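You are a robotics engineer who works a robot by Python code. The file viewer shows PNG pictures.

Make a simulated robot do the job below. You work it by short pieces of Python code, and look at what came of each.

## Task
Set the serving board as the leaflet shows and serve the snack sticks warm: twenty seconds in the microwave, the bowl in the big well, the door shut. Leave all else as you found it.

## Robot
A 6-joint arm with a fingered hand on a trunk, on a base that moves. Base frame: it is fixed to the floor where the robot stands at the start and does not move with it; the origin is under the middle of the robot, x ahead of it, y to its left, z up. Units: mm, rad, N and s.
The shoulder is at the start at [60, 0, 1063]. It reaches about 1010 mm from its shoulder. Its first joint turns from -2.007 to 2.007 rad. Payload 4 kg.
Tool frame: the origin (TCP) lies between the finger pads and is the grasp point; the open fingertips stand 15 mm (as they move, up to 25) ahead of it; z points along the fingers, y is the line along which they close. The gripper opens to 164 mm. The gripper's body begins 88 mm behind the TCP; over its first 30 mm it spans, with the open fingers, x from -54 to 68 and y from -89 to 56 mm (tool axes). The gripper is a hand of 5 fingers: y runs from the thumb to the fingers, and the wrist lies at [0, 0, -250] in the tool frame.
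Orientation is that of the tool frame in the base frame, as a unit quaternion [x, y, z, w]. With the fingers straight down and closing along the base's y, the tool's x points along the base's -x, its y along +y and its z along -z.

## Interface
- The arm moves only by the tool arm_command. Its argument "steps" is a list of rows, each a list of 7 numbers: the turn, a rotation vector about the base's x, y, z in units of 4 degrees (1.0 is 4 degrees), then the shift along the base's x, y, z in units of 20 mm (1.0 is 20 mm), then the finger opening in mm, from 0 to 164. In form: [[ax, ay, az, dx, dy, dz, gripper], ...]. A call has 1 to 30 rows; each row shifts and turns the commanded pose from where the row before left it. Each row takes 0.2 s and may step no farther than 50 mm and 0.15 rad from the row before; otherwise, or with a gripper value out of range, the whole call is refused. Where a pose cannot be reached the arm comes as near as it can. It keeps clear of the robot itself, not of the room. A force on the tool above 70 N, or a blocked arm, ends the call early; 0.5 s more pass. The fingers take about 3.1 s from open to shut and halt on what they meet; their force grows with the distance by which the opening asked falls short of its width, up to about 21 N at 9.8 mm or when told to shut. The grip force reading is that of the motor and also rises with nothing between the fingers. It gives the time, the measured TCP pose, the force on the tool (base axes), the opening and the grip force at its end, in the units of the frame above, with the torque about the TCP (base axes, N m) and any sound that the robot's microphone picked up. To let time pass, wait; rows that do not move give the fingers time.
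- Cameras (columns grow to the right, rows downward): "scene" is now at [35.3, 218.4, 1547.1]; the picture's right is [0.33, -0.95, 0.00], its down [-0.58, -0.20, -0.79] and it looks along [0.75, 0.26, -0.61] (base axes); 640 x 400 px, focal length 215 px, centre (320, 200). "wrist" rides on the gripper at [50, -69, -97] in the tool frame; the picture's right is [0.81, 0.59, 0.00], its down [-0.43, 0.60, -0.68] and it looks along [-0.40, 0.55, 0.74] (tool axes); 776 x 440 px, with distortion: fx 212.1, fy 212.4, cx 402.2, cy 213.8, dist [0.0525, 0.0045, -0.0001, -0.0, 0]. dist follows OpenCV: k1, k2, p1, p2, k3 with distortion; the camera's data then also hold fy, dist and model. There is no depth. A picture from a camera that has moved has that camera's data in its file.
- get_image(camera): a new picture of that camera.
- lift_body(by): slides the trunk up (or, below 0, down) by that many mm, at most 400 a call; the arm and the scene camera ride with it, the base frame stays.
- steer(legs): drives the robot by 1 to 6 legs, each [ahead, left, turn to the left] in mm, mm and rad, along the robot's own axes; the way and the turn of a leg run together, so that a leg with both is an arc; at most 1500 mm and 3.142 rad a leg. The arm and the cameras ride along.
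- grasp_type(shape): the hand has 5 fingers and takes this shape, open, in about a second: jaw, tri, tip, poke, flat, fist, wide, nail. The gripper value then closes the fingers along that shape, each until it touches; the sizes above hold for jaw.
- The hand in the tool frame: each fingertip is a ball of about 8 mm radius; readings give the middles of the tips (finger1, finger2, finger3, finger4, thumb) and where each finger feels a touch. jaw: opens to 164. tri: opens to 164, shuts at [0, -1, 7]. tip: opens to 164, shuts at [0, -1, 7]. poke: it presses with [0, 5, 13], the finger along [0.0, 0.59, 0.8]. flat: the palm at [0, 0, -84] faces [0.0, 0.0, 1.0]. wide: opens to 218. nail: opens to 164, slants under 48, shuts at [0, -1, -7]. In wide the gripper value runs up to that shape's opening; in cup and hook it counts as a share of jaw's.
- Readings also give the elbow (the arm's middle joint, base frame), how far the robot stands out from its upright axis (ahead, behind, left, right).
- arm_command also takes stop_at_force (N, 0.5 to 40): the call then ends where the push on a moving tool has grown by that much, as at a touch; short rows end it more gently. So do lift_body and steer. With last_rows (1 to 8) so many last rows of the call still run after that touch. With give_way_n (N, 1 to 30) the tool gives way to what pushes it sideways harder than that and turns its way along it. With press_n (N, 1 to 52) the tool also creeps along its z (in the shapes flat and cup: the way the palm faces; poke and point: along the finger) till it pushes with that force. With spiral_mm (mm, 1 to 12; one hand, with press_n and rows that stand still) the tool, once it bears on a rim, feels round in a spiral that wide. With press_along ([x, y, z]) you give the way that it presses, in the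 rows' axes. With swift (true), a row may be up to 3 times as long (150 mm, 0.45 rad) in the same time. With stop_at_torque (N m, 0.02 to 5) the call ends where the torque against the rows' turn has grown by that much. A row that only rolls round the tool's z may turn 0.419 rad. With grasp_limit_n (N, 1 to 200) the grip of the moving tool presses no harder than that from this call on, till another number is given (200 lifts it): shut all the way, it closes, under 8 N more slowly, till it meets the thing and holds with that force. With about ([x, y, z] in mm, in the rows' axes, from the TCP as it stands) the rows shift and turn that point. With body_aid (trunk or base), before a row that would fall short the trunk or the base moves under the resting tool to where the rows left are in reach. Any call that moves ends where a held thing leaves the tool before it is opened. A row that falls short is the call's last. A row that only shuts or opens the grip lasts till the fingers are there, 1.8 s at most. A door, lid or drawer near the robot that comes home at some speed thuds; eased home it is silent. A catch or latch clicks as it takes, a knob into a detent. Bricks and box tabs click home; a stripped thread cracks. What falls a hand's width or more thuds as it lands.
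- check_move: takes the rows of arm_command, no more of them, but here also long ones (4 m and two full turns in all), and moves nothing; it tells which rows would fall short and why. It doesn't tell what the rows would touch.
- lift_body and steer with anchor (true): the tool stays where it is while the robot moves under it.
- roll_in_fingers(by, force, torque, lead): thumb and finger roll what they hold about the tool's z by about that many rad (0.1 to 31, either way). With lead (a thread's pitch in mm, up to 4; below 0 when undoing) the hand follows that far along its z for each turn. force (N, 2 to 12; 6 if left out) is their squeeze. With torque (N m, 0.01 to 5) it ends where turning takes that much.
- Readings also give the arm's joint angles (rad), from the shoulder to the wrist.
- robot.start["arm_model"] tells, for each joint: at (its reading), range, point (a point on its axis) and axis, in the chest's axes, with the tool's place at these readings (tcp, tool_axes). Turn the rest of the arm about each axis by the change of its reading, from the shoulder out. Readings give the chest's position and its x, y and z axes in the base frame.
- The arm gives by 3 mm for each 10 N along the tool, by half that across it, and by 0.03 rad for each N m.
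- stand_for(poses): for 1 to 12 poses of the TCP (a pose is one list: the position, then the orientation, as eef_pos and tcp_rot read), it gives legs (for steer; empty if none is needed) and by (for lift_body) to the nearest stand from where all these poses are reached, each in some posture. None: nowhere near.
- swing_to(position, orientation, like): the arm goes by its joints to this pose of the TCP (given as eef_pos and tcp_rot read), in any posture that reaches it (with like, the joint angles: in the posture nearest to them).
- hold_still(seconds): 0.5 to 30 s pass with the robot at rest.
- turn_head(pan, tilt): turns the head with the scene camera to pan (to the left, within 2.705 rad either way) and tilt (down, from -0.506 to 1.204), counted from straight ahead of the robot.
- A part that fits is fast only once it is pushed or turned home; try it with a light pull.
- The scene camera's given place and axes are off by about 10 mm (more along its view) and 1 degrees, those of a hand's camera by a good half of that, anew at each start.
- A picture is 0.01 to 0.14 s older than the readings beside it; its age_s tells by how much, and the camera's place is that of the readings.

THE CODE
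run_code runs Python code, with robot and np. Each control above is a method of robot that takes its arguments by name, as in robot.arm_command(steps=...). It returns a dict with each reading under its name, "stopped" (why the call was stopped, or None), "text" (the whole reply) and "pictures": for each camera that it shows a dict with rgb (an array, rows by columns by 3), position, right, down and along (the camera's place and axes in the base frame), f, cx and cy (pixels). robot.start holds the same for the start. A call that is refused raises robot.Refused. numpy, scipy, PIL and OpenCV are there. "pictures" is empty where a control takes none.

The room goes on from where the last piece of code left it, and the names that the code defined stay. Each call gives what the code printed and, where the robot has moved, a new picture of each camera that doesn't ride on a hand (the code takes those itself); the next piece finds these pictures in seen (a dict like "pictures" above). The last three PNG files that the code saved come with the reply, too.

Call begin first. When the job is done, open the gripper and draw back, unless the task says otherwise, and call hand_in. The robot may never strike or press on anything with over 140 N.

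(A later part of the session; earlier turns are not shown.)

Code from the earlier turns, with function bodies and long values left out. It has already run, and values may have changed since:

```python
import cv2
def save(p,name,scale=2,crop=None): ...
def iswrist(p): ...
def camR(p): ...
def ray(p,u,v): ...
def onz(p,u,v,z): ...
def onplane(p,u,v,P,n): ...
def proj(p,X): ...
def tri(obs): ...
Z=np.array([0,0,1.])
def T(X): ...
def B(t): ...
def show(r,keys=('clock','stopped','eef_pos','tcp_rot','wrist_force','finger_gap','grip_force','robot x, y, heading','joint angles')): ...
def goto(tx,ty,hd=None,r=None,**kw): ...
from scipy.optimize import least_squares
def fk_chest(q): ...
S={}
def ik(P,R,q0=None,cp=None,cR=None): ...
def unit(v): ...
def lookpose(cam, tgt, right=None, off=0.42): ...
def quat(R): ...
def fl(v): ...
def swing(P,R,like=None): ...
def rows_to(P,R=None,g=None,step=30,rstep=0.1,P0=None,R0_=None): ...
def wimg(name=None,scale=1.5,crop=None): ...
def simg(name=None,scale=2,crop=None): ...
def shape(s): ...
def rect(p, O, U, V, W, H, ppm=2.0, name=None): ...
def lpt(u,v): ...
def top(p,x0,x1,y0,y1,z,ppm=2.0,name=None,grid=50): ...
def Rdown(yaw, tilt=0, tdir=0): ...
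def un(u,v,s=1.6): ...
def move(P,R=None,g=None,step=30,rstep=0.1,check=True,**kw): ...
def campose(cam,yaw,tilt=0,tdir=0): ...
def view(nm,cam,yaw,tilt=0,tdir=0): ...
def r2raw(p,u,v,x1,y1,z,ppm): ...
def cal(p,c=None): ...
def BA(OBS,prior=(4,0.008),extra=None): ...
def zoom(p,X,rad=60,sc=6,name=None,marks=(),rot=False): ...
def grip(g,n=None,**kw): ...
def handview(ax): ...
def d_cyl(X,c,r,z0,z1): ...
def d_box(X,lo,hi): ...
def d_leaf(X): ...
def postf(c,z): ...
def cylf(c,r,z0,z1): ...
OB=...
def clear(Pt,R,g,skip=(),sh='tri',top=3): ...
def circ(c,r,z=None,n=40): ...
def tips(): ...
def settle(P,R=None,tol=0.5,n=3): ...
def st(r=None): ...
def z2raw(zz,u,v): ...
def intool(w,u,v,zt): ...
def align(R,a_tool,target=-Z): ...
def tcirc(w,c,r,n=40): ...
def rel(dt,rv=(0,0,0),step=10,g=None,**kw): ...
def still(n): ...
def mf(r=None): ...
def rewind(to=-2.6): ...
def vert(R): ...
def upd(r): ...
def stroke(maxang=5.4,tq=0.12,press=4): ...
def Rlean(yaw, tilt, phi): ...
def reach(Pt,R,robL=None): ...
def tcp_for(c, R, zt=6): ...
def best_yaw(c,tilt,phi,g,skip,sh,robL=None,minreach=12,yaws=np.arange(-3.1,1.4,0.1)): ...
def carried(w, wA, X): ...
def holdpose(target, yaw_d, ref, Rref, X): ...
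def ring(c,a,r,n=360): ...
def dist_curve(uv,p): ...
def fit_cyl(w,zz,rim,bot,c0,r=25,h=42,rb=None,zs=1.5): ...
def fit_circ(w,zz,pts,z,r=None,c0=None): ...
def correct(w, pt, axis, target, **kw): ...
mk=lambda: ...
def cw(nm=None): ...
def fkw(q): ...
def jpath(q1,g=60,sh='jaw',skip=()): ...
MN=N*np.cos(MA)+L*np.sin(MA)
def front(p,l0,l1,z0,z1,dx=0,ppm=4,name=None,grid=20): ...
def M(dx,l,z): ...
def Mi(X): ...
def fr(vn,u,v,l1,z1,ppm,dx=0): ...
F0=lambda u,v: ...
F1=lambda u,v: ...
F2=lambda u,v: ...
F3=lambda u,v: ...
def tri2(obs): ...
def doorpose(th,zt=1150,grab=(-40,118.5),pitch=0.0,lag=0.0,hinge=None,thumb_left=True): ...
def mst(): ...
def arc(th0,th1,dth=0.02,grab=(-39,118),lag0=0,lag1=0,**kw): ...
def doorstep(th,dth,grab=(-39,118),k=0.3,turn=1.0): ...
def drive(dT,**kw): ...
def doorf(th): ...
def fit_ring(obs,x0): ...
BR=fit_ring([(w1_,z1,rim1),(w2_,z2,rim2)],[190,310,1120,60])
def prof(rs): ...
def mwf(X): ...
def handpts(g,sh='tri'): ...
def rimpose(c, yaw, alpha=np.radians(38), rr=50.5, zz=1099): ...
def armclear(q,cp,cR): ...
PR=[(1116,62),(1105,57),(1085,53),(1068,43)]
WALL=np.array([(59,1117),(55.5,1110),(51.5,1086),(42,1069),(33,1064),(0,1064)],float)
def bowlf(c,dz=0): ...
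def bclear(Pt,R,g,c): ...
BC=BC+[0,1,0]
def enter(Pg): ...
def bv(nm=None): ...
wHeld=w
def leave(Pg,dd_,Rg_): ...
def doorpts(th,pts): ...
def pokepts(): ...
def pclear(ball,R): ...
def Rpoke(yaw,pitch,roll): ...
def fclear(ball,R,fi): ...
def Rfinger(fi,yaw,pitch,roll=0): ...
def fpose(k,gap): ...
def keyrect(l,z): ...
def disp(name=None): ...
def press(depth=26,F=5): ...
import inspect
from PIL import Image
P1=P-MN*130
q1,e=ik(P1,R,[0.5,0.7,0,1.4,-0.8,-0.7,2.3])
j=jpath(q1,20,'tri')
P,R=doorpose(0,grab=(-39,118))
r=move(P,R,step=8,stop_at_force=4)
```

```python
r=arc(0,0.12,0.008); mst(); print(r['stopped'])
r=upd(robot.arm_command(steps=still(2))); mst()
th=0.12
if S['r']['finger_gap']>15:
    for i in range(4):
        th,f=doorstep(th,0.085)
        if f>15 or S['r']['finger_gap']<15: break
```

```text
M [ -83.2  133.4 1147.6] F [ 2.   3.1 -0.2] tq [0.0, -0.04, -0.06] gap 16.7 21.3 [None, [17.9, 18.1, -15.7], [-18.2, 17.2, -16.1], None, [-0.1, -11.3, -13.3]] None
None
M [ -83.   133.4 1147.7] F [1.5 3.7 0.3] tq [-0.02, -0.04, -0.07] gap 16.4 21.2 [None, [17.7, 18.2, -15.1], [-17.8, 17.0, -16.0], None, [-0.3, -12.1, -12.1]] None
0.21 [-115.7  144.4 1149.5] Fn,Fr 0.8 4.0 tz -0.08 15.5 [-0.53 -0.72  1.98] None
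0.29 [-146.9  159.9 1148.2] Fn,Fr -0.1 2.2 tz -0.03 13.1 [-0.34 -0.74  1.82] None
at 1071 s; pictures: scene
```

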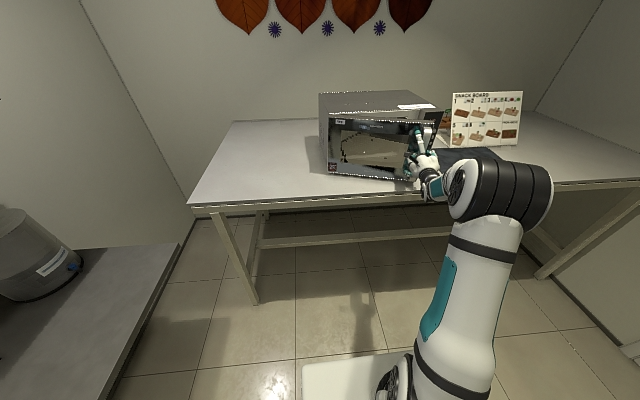

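```python
print(S['r'].get('touch'))
while th<1.0:
    th,f=doorstep(th,min(0.085,1.045-th))
    if f>15 or S['r']['stopped'] or S['r']['grip_force']<5: break
mst()
```

```text
[None, [19.4, 17.6, -18.2], [-19.2, 17.0, -18.6], None, [-0.8, -12.1, -16.0]]
0.38 [-176.7  174.8 1149.2] Fn,Fr 0.4 1.8 tz -0.02 10.5 [-0.16 -0.77  1.68] None
0.46 [-205.   193.9 1149.6] Fn,Fr 0.5 2.1 tz -0.06 9.3 [ 0.04 -0.8   1.54] None
0.55 [-231.1  216.4 1148.3] Fn,Fr 0.6 1.9 tz -0.03 8.0 [ 0.25 -0.86  1.4 ] None
0.63 [-253.8  238.6 1149.9] Fn,Fr -0.4 -0.6 tz -0.03 7.8 [ 0.45 -0.91  1.28] None
0.71 [-276.8  265.1 1148.6] Fn,Fr 0.2 2.4 tz 0.0 7.2 [ 0.66 -0.99  1.17] None
0.8 [-297.9  292.1 1149.6] Fn,Fr -0.1 0.0 tz -0.01 7.2 [ 0.85 -1.08  1.07] None
0.88 [-314.4  319.4 1150.3] Fn,Fr 0.5 1.7 tz -0.07 7.2 [ 1.04 -1.18  0.99] None
0.97 [-329.9  350.5 1150.5] Fn,Fr 0.8 3.6 tz -0.11 7.4 [ 1.21 -1.29  0.93] None
1.04 [-339.1  380.  1149.8] Fn,Fr 0.9 3.7 tz -0.1 7.1 [ 1.35 -1.39  0.89] None
M [-339.1  380.  1149.8] F [ 3.6  1.1 -0. ] tq [-0.01, -0.01, -0.1] gap 7.1 21.0 [None, [18.5, 18.6, -19.4], [-18.6, 18.2, -18.8], None, [-0.1, -12.8, -17.2]] None
at 1089 s; pictures: scene
```

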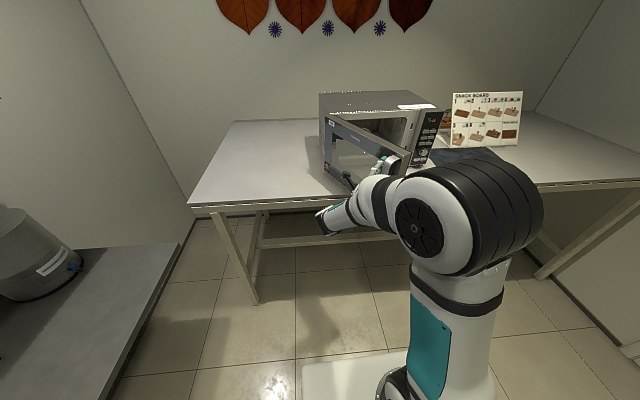

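```python
grip(58); mst()
r=drive(-T(S['R'][:,2])[:2]*90); mst()
r=drive([-130,0]); mst()
OB['door']=doorf(1.07)
print(T(S['p']),clear(T(S['p']),S['R'],58), S['q'].round(2), T([*S['r']['robot x, y, heading'][:2],0]))
```

```text
M [-340.1  378.  1148.9] F [ 0.1  0.2 -0.1] tq [0.01, -0.02, 0.02] gap 57.9 0.0 None None
M [-384.5  456.6 1149.2] F [0.4 0.3 0.3] tq [-0.01, 0.01, -0.01] gap 58.0 0.1 None None
M [-513.8  460.7 1149.9] F [-0.6 -0.4 -0.4] tq [0.02, 0.0, 0.01] gap 57.9 0.1 None None
[ 685.561  873.548 1149.9  ] [(133.1, 'door', 't0'), (303.7, 'table', 'f4'), (499.3, 'mw', 'm0')] [-0.28  0.22  0.    2.23  1.35 -1.38  0.89] [101.714 968.453   0.   ]
at 1096 s; pictures: scene
```

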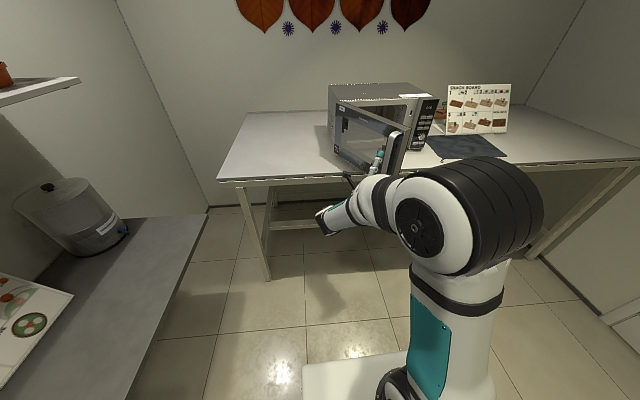

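```python
move(B([730,960,1170]),doorpose(0)[1],rstep=0.13); print(S['q'].round(2))
shape('fist')
upd(goto(102,400)); print(T(S['p']),S['cp'])
YAW=0.246
Pg,Rg=rimpose(BC,YAW,rr=50.5,zz=1100); dd=np.array([np.cos(YAW),np.sin(YAW),0])
upd(goto(420,440)); print(T(S['p']),S['cp'],clear(T(S['p']),S['R'],0))
upd(robot.lift_body(by=0.0)) if False else None
print(S['r']['clock'])
```

```text
[ 0.08 -0.03  0.    2.48 -0.15 -0.87  1.67]
[ 724.395  373.508 1169.2  ] [ -23.4  404.2 1100.9]
[1046.369  437.159 1168.9  ] [ 267.2  549.6 1100.8] [(52.7, 'table', 'f4'), (140.4, 'mw', 't2'), (204.3, 'door', 'cam')]
1108.4
at 1108 s; pictures: scene
```

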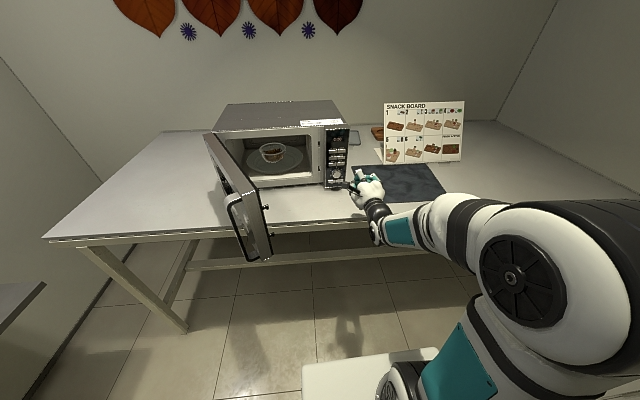

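```python
dz=S['cp'][2]-1002
P1=B([1040,570,1170+dz])
q1,e=ik(P1,Rg,[-0.3,0,0,1.8,-0.3,0.5,0.3]); j=jpath(q1,0); print(q1.round(2),e,j,S['q'].round(2))
if j[0]>30 and e<1:
    swing(P1,Rg,q1); print(S['q'].round(2),T(S['p']))
    upd(robot.lift_body(by=float(-dz))); print(T(S['p']),S['cp'])
    print(clear(T(S['p']),S['R'],164))
    shape('tri'); grip(48)
    r=move(B(Pg-dd*170+Z*35),Rg); mst()
    w=cw(); save(w,'/tmp/w.png',1.5)
    zoom(w,M(BR[0],BR[1],1090),60,7,'/tmp/z.png',marks=prof(PR))
    print(BR,PR,BC,S['r']['clock'])
```

```text
[-0.2  -0.18  0.    1.93  0.07  0.49 -0.08] 2.4488725993927946e-12 (98.9, 'mw', 't2') [ 0.08 -0.03  0.    2.48 -0.15 -0.87  1.67]
[-0.19 -0.19  0.    1.93  0.08  0.5  -0.09] [1039.538  569.309 1268.   ]
[1039.838  570.263 1171.1  ] [ 268.   549.7 1001.2]
[(87.9, 'mw', 't3'), (96.5, 'door', 'f1'), (97.4, 'table', 't0')]
M [ -41.5  263.  1139.5] F [-0.4 -0.1  0.2] tq [0.0, -0.01, 0.03] gap 48.1 0.1 None None
[ 179.718  305.645 1116.66    63.489] [(1116, 62), (1105, 57), (1085, 53), (1068, 43)] [1385.473  751.586 1116.   ] 1119.5
at 1119 s; pictures: scene, w.png, z.png
```

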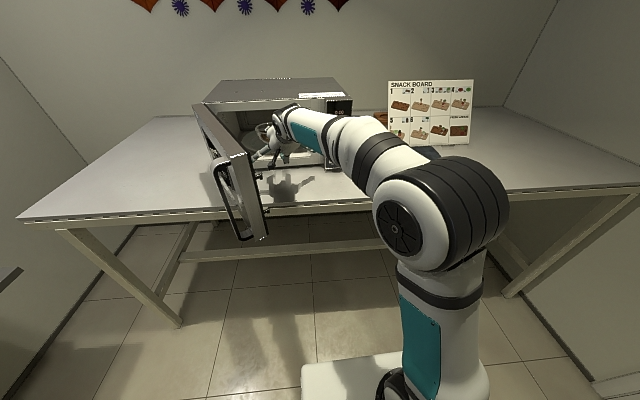

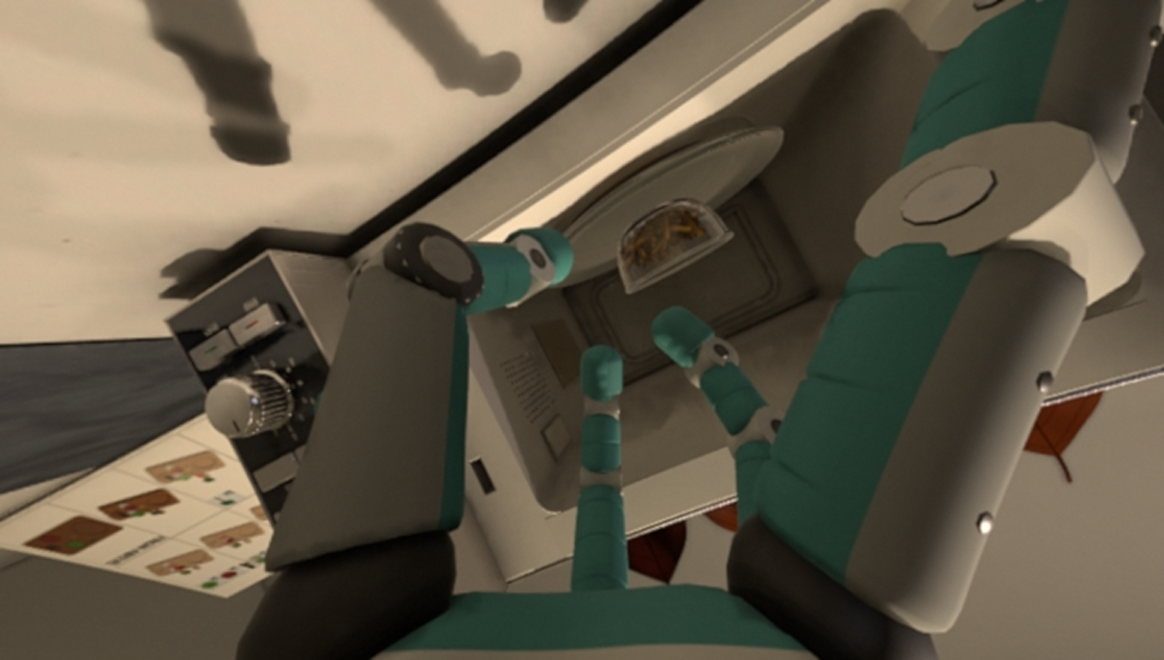

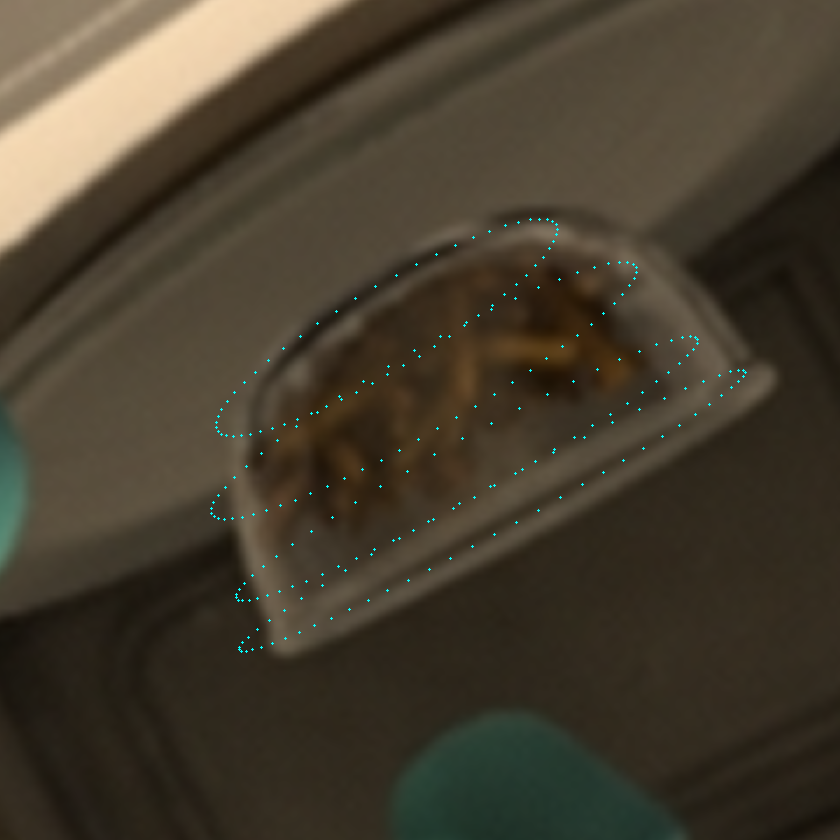

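```python
wA=w
r=move(B(Pg-dd*70+Z*25),Rg,step=20,stop_at_force=4); mst()
wB=cw(); save(wB,'/tmp/w.png',1.5)
im,zB=zoom(wB,M(BR[0],BR[1],1090),80,6,'/tmp/z.png',marks=prof(PR))
print(zB, Mi(wB['position']), Mi(wA['position']))
```

```text
M [  56.2  279.9 1126.5] F [ 0.6  0.4 -0.6] tq [-0.02, -0.01, 0.0] gap 48.1 0.1 None None
(348, 85, 6) [ -73.804  305.151 1129.527] [-172.087  288.318 1143.746]
at 1125 s; pictures: scene, w.png, z.png
```

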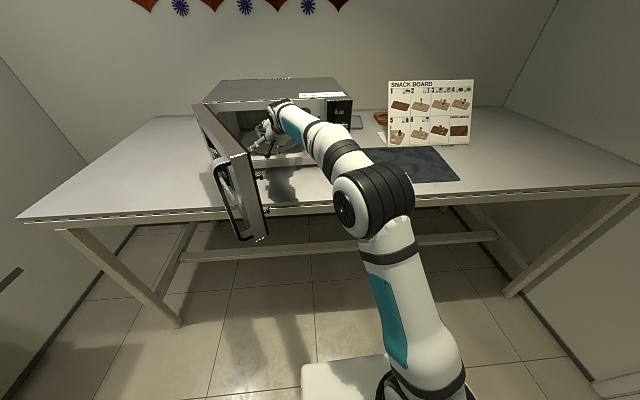

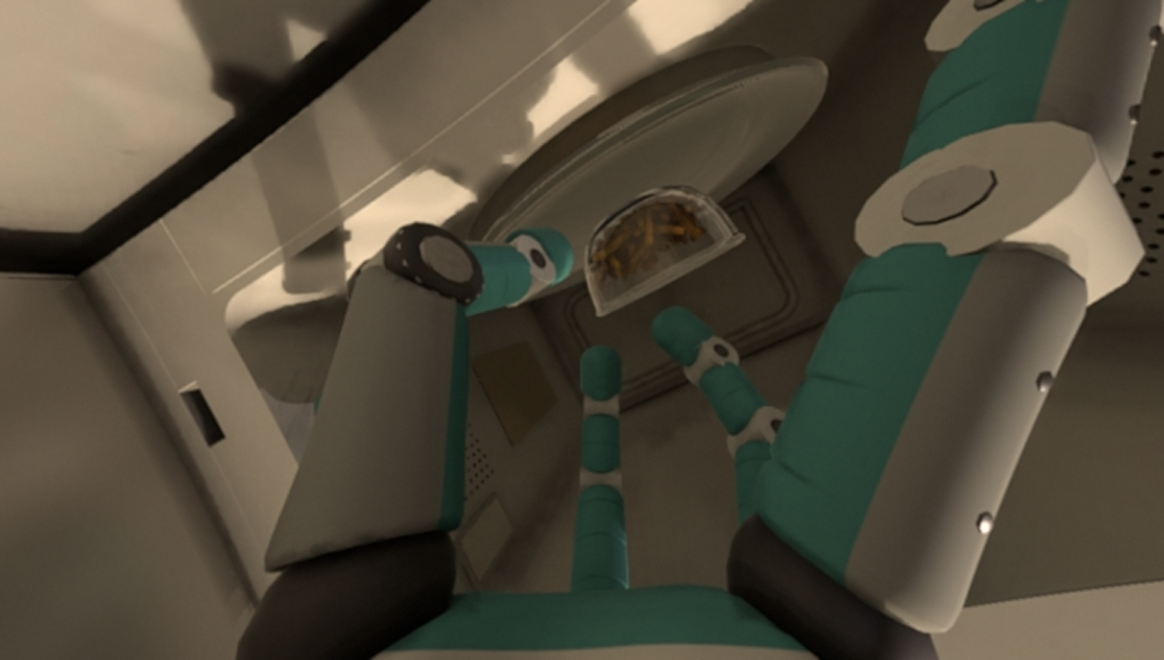

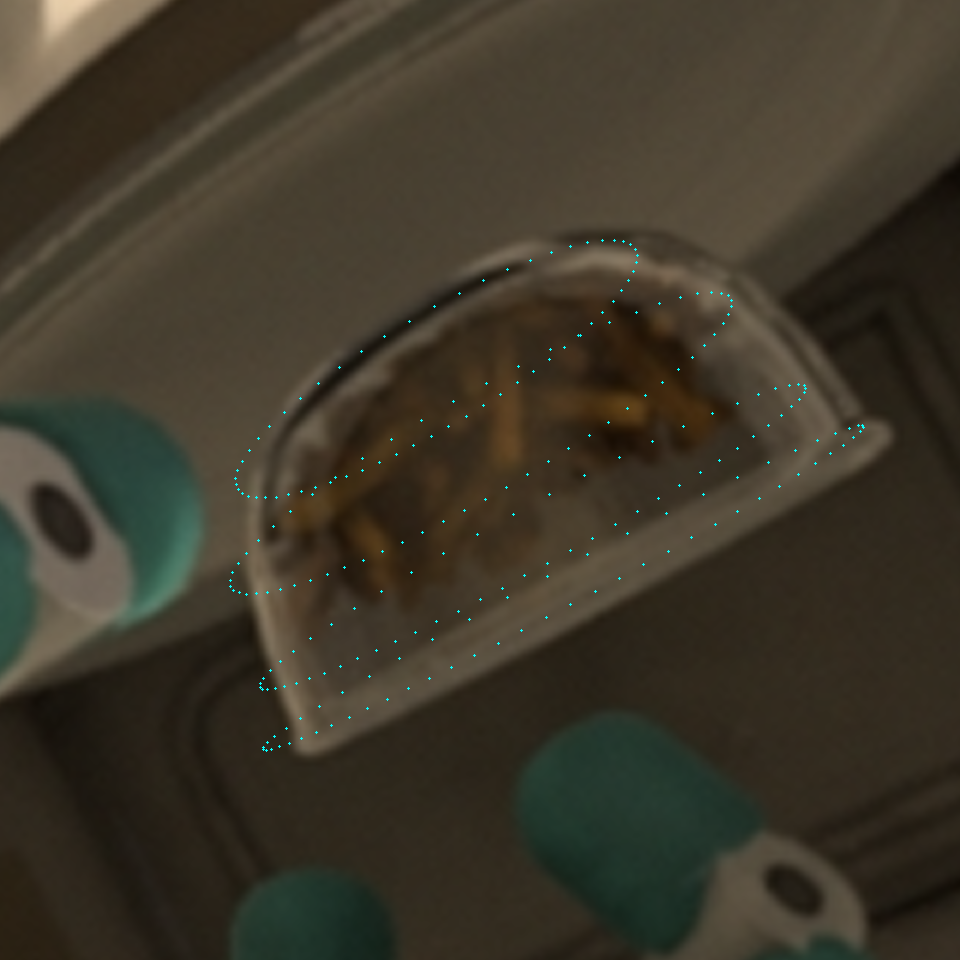

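```python
_,zA=zoom(wA,M(BR[0],BR[1],1090),60,7)
rays=[]
for w_,z_,pts in ((wA,zA,[(274,648),(777,377)]),(wB,zB,[(298,745),(892,434)])):
    for p_ in pts:
        o,d=ray(w_,*z2raw(z_,*p_)); rays.append((o,d))
def f(x,r=None):
    c=M(x[0],x[1],0)[:2]; out=[]
    for o,d in rays:
        n=np.array([-d[1],d[0]]); n/=np.linalg.norm(n); out.append(abs((c-o[:2])@n)-(x[2] if r is None else r))
    return out
s=least_squares(f,[180,306,62]); print(s.x,s.fun)
s=least_squares(lambda x:f(x,62),[180,306]); print(s.x,s.fun)
for o,d in rays:
    c=M(s.x[0],s.x[1],0); t=(c[:2]-o[:2])@d[:2]/(d[:2]@d[:2]); print((o+t*d)[2])
```

```text
[174.777 310.998  59.578] [-0.159  0.814  0.163 -0.818]
[186.138 311.504] [-0.869  0.6    0.705 -0.785]
1119.04106272183
1120.0473048606568
1118.1857691760463
1119.3568164270441
at 1125 s; pictures: none, as the robot has not moved
```

```python
cand=[]
for k,v in list(globals().items()):
    if isinstance(v,dict) and 'rgb' in v and 'position' in v and np.asarray(v['rgb']).shape[1]==776:
        m=Mi(v['position'])
        if -400<m[0]<50 and 150<m[1]<450 and m[2]<1300: cand.append(k); print(k,m.round(1))
for dxe in (175,180,186):
    c=T(M(dxe,311.4,0))
    Pg_,_=rimpose(T(M(182,311.4,0)),YAW,rr=50.5,zz=1100)
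    print(dxe,[bclear(Pg_+off,Rg,g,c) for off,g in ((-dd*40+Z*17,48),(-dd*19+Z*16,48),(-dd*8+Z*10,48),(-dd*2+Z*5,48),(0*dd,40))])
```

```text
w [-172.1  288.3 1143.7]
w_ [ -73.8  305.2 1129.5]
wA [-172.1  288.3 1143.7]
wB [ -73.8  305.2 1129.5]
w2_ [-112.8  229.5 1204.4]
wHeld [  -7.6  320.8 1117.4]
175 [{'t0': 38.1, 't2': 10.4, 'm2': 29.3}, {'t0': 18.3, 't2': 8.6, 'm2': 23.1}, {'t0': 8.4, 't2': 10.7, 'm2': 18.4}, {'t0': 3.7, 't2': 13.2, 'm2': 15.8}, {'t0': 0.7, 't2': 10.1, 'm2': 10.3}]
180 [{'t0': 42.4, 't2': 13.2, 'm2': 31.9}, {'t0': 23.1, 't2': 7.0, 'm2': 23.5}, {'t0': 13.2, 't2': 6.9, 'm2': 17.4}, {'t0': 8.3, 't2': 8.8, 'm2': 13.8}, {'t0': 4.9, 't2': 5.8, 'm2': 7.5}]
186 [{'t0': 47.7, 't2': 17.3, 'm2': 35.5}, {'t0': 28.9, 't2': 6.7, 'm2': 24.8}, {'t0': 19.0, 't2': 3.1, 'm2': 17.1}, {'t0': 14.0, 't2': 3.6, 'm2': 12.4}, {'t0': 10.3, 't2': 1.1, 'm2': 5.2}]
at 1125 s; pictures: none, as the robot has not moved
```

```python
BR=np.array([181,311.4,1116.7,62]); BC=T(M(181,311.4,1116))
Pg,Rg=rimpose(BC,YAW,rr=50.5,zz=1100)
ok=enter(Pg); print(ok)
w=cw(); save(w,'/tmp/w.png',1.5)
im,zC=zoom(w,M(BR[0],BR[1],1090),110,4,'/tmp/z.png',marks=prof(PR))
```

```text
M [  88.5  293.  1121.3] F [ 0.2 -0.5  0.8] tq [-0.01, -0.02, -0.01] gap 48.1 0.0 None None
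M [ 109.1  295.7 1118.8] F [-0.   0.2 -0.2] tq [-0.02, 0.02, 0.01] gap 48.1 0.1 None None
M [ 119.3  298.6 1115.4] F [-1.5 -0.2 -0.2] tq [0.02, -0.02, 0.0] gap 48.1 0.0 None None
M [ 125.4  300.8 1107.1] F [0.1 0.7 0.5] tq [-0.03, -0.01, 0.01] gap 48.1 0.0 None None
M [ 126.4  300.8 1103.1] F [ 0.1 -0.1 -0.4] tq [-0.03, 0.01, 0.05] gap 39.0 0.0 None None
True
at 1134 s; pictures: scene, w.png, z.png
```

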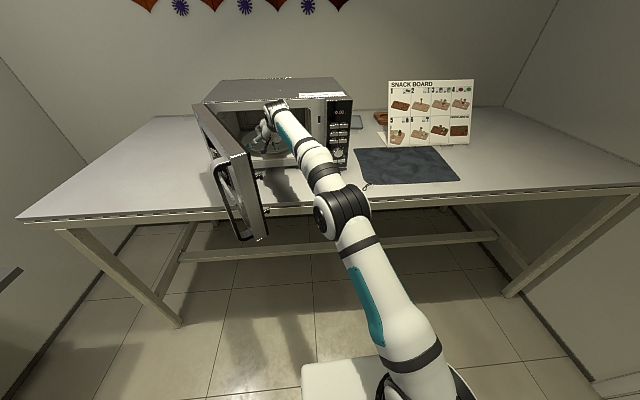

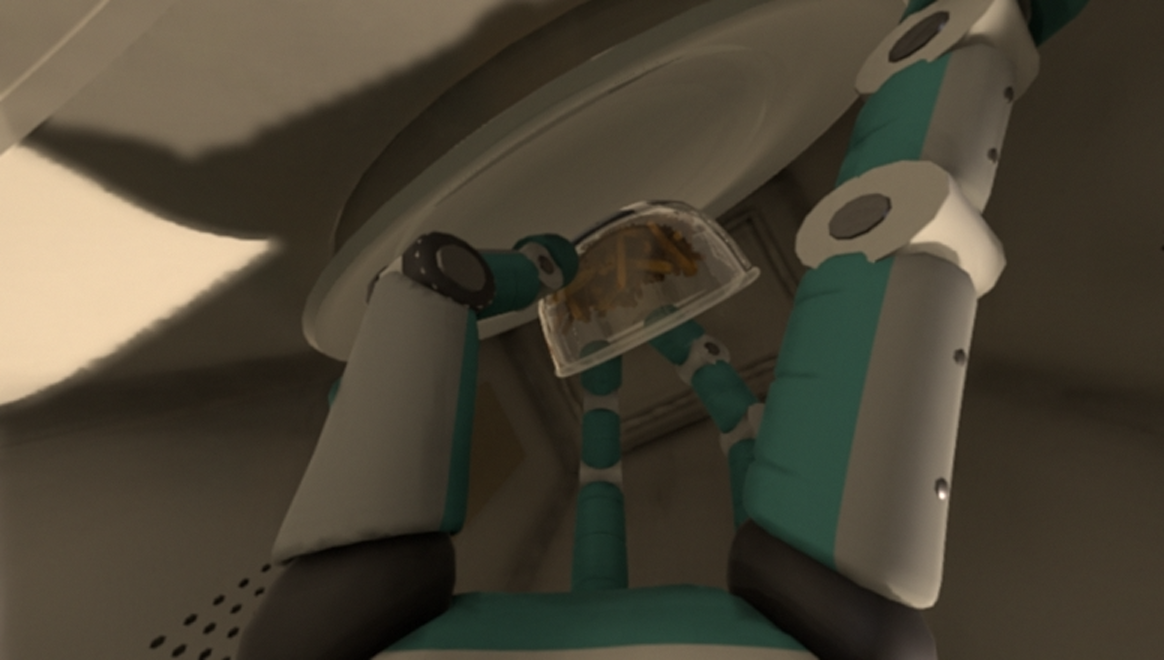

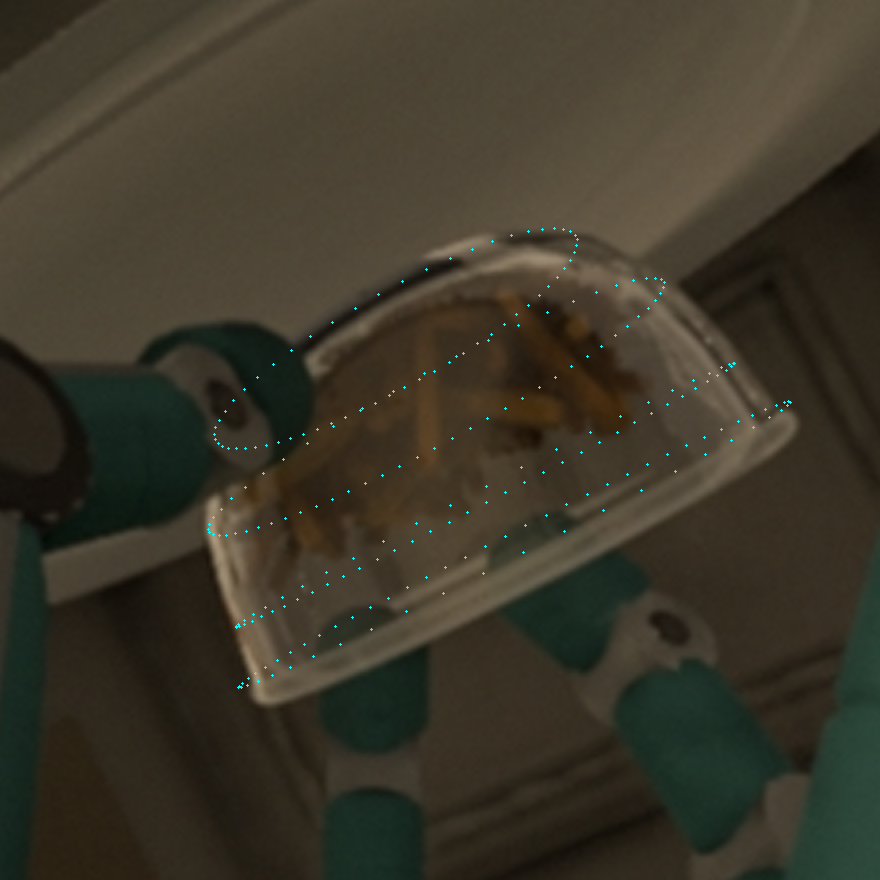

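```python
grip(0,grasp_limit_n=4); mst()
grip(0,n=1,grasp_limit_n=8); mst()
Pgr=T(S['p']).copy()
r=move(B(Pg+Z*9),Rg,step=3,check=False); r=upd(robot.arm_command(steps=still(3))); mst(); print(r['mean force'],r['ft_torque'])
w=cw(); save(w,'/tmp/w.png',1.5); wHeld2=w
im,zC=zoom(w,M(BR[0],BR[1],1090),110,4,'/tmp/z.png',marks=prof([(z+9,r_) for z,r_ in PR]))
```

```text
M [ 127.7  302.  1105.7] F [-0.1  0.2  0.2] tq [-0.06, 0.11, -0.02] gap 6.6 3.8 [None, None, [-7.8, 8.0, 0.1], None, [-1.2, -7.5, 9.4]] None
M [ 127.7  302.  1105.8] F [-0.1  0.1 -0.7] tq [-0.09, 0.14, -0.02] gap 6.6 7.4 [None, None, None, None, [-0.8, -7.6, 10.0]] None
M [ 126.9  297.8 1111. ] F [-0.   0.1 -1.9] tq [-0.04, 0.09, -0.02] gap 6.6 8.1 [None, None, None, None, [-2.0, -6.4, 10.0]] None
[-0.04, 0.05, -1.93] [-0.04, 0.09, -0.02]
at 1141 s; pictures: scene, w.png, z.png
```

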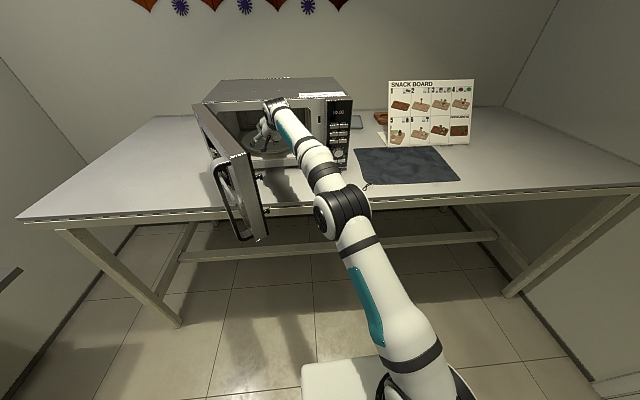

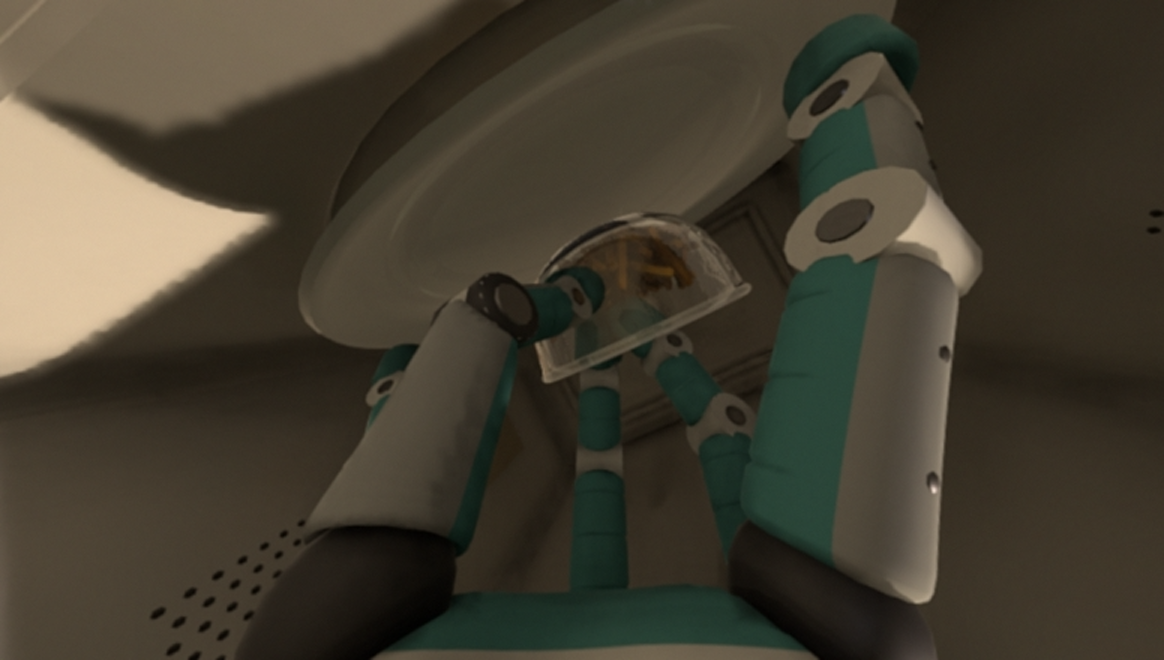

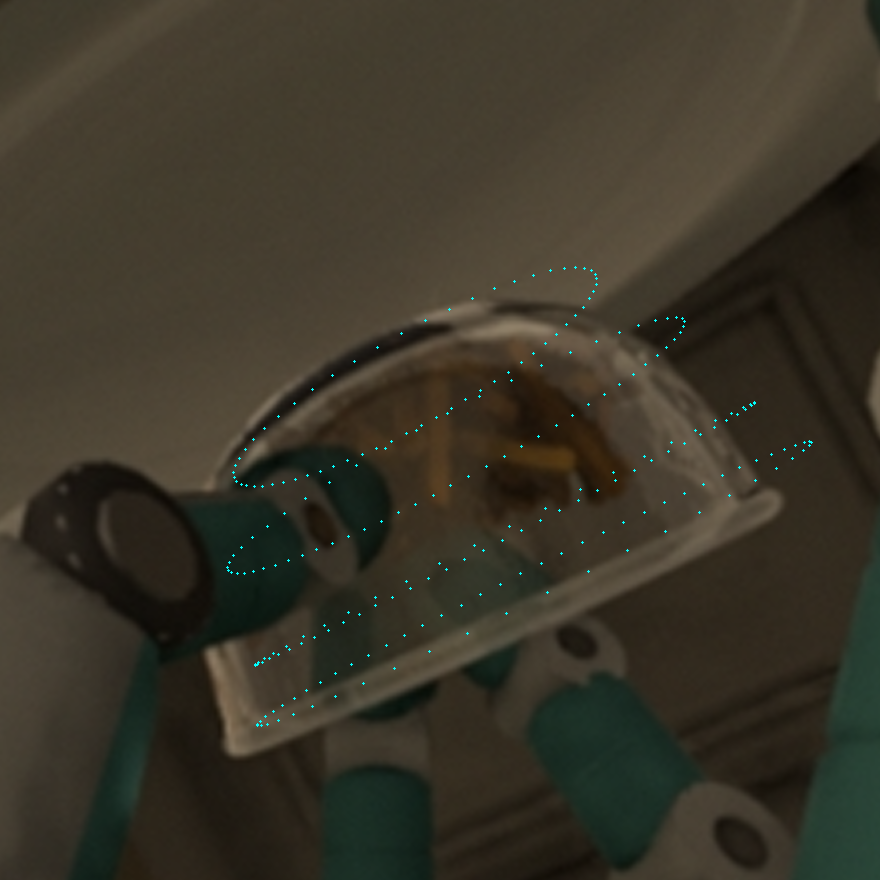

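```python
r=upd(robot.hold_still(seconds=1.5)); print(r['mean force'],r['ft_torque'],r['fingertips'])
w=cw()
def crop(w): return cv2.resize(np.asarray(w['rgb'])[120:290,320:530],None,fx=3,fy=3,interpolation=cv2.INTER_CUBIC)
Image.fromarray(np.hstack([crop(wHeld),crop(wHeld2),crop(w)])).save('/tmp/z.png')
for off in (-dd*25+Z*14,-dd*60+Z*20,-dd*150+Z*30):
    print(clear(Pg+off,Rg,6))
```

```text
[-0.19, 0.26, -2.01] [-0.08, 0.11, -0.03] [[88.9, -29.1, 4.6], [5.6, 9.8, 6.4], [-6.0, 6.3, 6.0], [-89.6, -28.8, 5.4], [0.0, -10.9, 6.0]]
[(12.5, 'mw', 'palm'), (17.5, 'turn', 'f1g'), (87.5, 'table', 'f1g')]
[(10.6, 'mw', 'palm'), (27.5, 'turn', 'f4g'), (83.7, 'door', 'f1')]
[(47.1, 'mw', 'f4g'), (57.0, 'door', 'f1'), (82.4, 'turn', 't0')]
at 1143 s; pictures: scene, z.png
```

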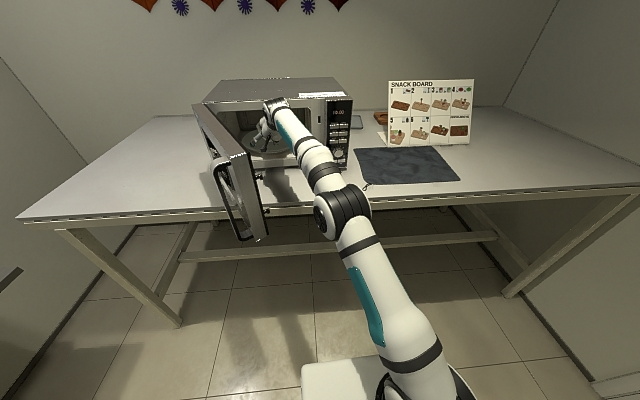

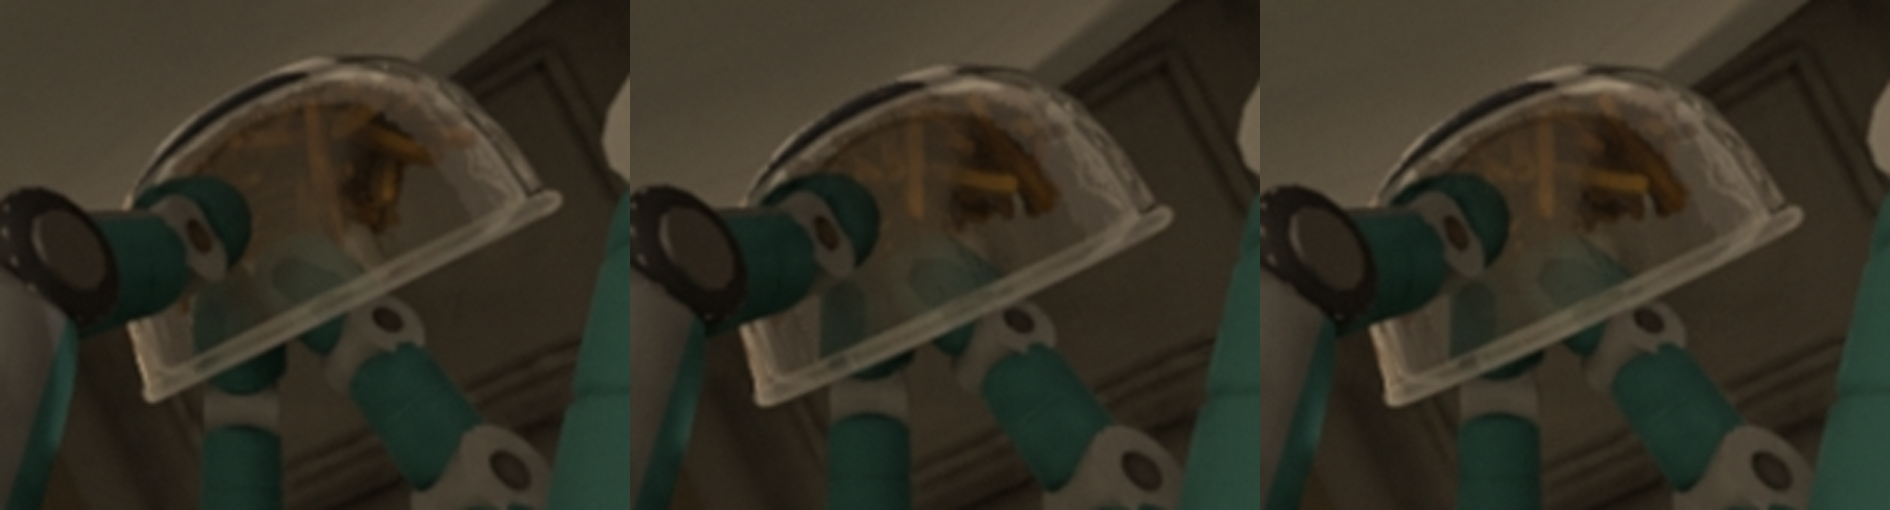

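```python
grip(0,n=1,grasp_limit_n=11); mst()
w1=cw()
Image.fromarray(np.hstack([crop(w),crop(w1)])).save('/tmp/z.png')
print(S['r']['fingertips'],S['r']['ft_torque'])
```

```text
M [ 125.5  299.7 1112. ] F [ 0.4 -0.  -1.8] tq [-0.08, 0.11, 0.0] gap 6.1 10.7 [None, None, [-4.7, 5.1, 0.8], None, [-0.7, -6.8, 9.1]] None
[[88.9, -29.1, 4.6], [6.1, 8.5, 5.6], [-5.1, 6.1, 6.2], [-89.6, -28.8, 5.4], [0.0, -10.9, 6.0]] [-0.1, 0.13, 0.0]
at 1144 s; pictures: scene, z.png
```

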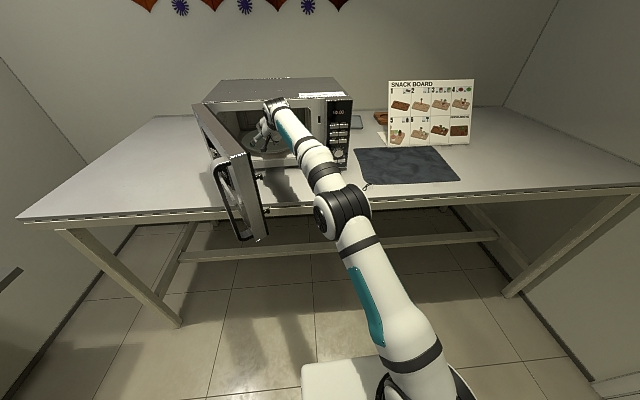

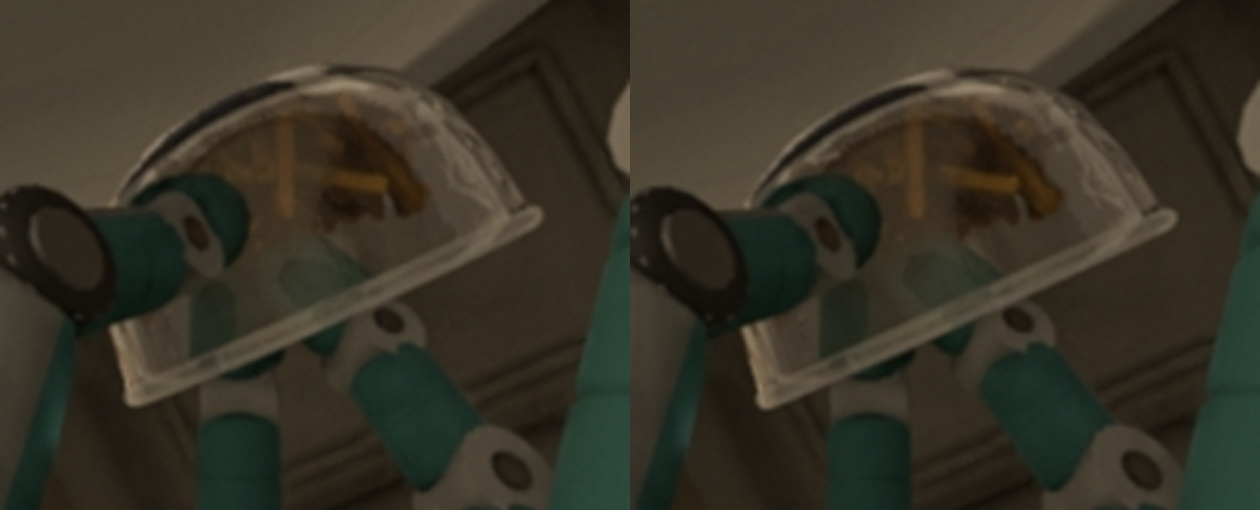

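```python
way=[Pg-dd*25+Z*14,Pg-dd*60+Z*20,Pg-dd*150+Z*30,Pg-dd*215+Z*35+np.array([0,-25,0])]
for X in way:
    print(X.round(),clear(X,Rg,6))
for X in way:
    r=move(B(X),Rg,step=8,stop_at_force=4,check=False); mst()
    if r['stopped']: break
w=cw(); save(w,'/tmp/w.png',1.5)
Image.fromarray(np.hstack([crop(w1),crop(w)])).save('/tmp/z.png')
print(S['q'].round(2))
```

```text
[1309.  737. 1118.] [(12.5, 'mw', 'palm'), (17.5, 'turn', 'f1g'), (87.5, 'table', 'f1g')]
[1275.  728. 1124.] [(10.6, 'mw', 'palm'), (27.5, 'turn', 'f4g'), (83.7, 'door', 'f1')]
[1187.  706. 1134.] [(47.1, 'mw', 'f4g'), (57.0, 'door', 'f1'), (82.4, 'turn', 't0')]
[1124.  666. 1139.] [(59.1, 'door', 'f1'), (65.8, 'mw', 'f4g'), (108.5, 'table', 'f1g')]
M [ 101.3  293.8 1118.8] F [ 0.3  0.2 -2.9] tq [-0.06, 0.14, 0.03] gap 6.5 11.0 [None, None, [-4.4, 5.2, 2.3], None, [-1.4, -5.6, 9.2]] None
M [  69.6  289.4 1123.5] F [-1.4 -0.7 -2.4] tq [-0.06, 0.08, 0.0] gap 6.3 11.0 [None, None, [-3.7, 5.1, 3.1], None, [-1.5, -6.9, 8.3]] None
M [ -22.7  272.  1132.8] F [-0.3 -0.8 -1.5] tq [-0.07, 0.07, 0.02] gap 7.5 10.9 [None, None, [-3.1, 3.5, 3.0], None, [-0.6, -7.0, 9.1]] None
M [ -83.1  234.2 1137.8] F [ 0.6 -0.1 -2.5] tq [-0.02, 0.13, 0.0] gap 6.7 11.8 [None, None, [-3.3, 4.3, 3.4], None, [-0.2, -6.9, 9.1]] None
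[-0.35  0.13  0.    1.67 -0.2   0.45  0.25]
at 1156 s; pictures: scene, w.png, z.png
```

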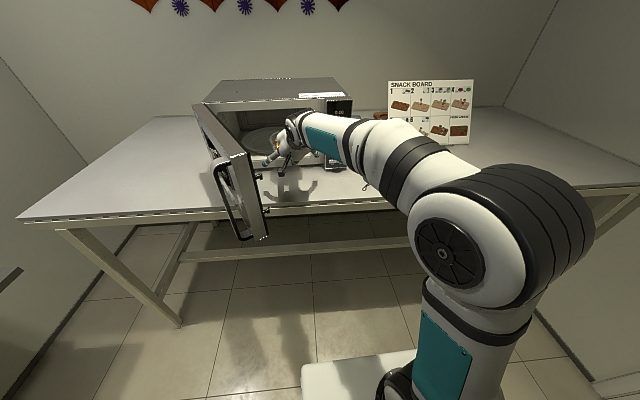

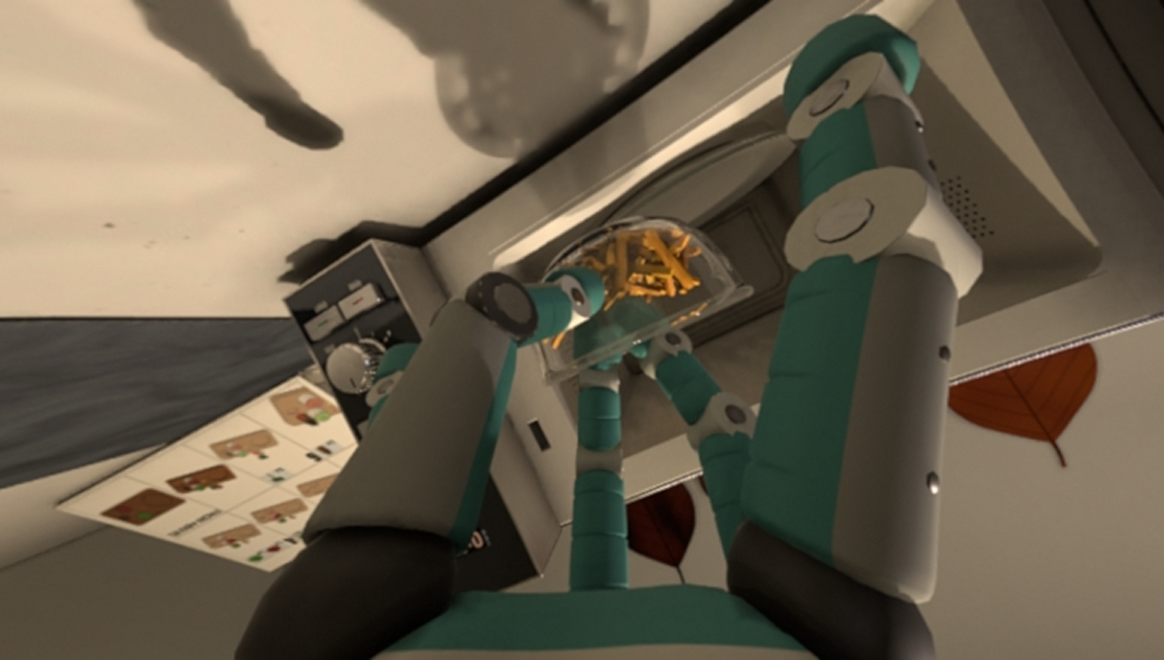

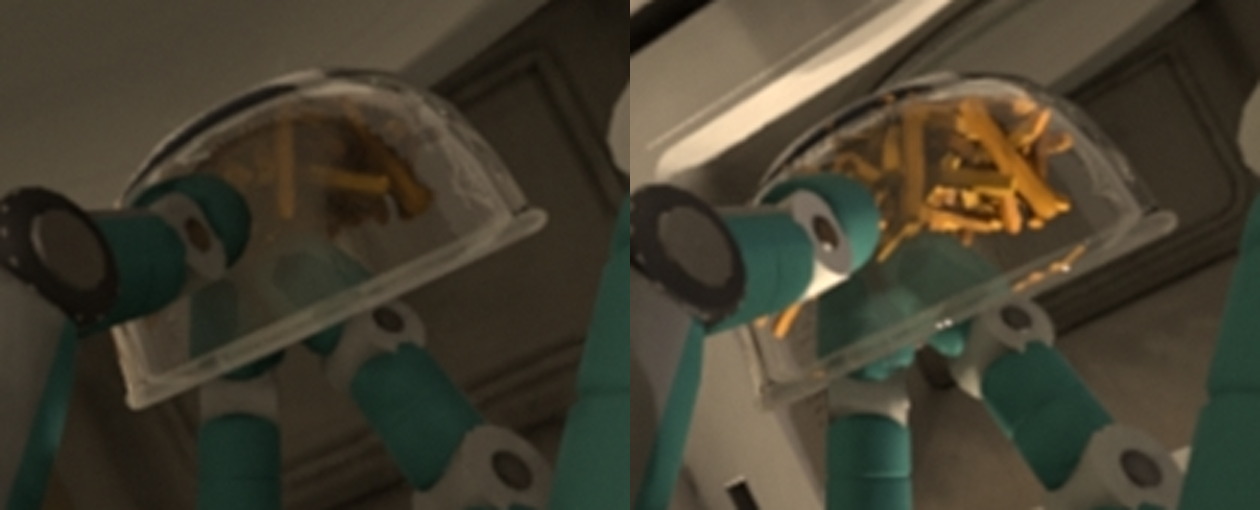

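```python
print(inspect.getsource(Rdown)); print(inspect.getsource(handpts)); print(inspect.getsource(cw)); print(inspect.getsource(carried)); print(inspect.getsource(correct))
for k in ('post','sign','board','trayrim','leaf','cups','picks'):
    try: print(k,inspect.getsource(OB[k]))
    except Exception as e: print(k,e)
print(WALL)
im,zH=zoom(w1,B(Pg+dd*55+Z*2),85,6,'/tmp/z.png'); print(zH)
```

```text
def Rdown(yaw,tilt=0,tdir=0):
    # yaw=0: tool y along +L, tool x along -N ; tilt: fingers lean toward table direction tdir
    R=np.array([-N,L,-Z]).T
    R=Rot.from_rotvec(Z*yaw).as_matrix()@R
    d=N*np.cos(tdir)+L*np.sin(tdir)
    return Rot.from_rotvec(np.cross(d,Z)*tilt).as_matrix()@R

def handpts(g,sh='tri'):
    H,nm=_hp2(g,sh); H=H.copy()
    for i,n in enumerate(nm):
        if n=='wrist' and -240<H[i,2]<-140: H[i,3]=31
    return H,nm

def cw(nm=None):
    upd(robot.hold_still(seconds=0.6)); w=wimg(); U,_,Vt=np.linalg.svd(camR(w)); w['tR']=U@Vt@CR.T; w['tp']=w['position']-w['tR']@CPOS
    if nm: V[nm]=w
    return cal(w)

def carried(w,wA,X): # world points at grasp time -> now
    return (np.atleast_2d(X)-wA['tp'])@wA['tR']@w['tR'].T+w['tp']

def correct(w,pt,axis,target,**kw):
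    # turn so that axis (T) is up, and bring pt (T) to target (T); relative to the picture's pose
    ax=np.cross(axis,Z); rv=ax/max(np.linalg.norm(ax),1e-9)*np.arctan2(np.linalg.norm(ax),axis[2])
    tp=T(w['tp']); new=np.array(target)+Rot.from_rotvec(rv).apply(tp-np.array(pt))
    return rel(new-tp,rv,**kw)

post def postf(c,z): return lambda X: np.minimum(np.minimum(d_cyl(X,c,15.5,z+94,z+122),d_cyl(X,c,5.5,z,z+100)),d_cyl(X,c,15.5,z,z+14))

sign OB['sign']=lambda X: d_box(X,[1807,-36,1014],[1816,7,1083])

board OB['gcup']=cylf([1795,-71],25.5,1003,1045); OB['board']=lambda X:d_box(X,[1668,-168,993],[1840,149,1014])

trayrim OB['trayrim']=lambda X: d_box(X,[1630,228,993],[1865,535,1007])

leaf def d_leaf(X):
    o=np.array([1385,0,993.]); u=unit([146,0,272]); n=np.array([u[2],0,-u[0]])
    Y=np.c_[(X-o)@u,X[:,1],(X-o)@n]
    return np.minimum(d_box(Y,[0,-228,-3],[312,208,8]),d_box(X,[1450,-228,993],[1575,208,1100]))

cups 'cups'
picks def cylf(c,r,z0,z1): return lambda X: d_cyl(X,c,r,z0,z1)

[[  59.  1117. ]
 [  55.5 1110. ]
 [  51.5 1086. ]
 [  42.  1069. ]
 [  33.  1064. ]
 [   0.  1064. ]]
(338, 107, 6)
at 1156 s; pictures: z.png
```

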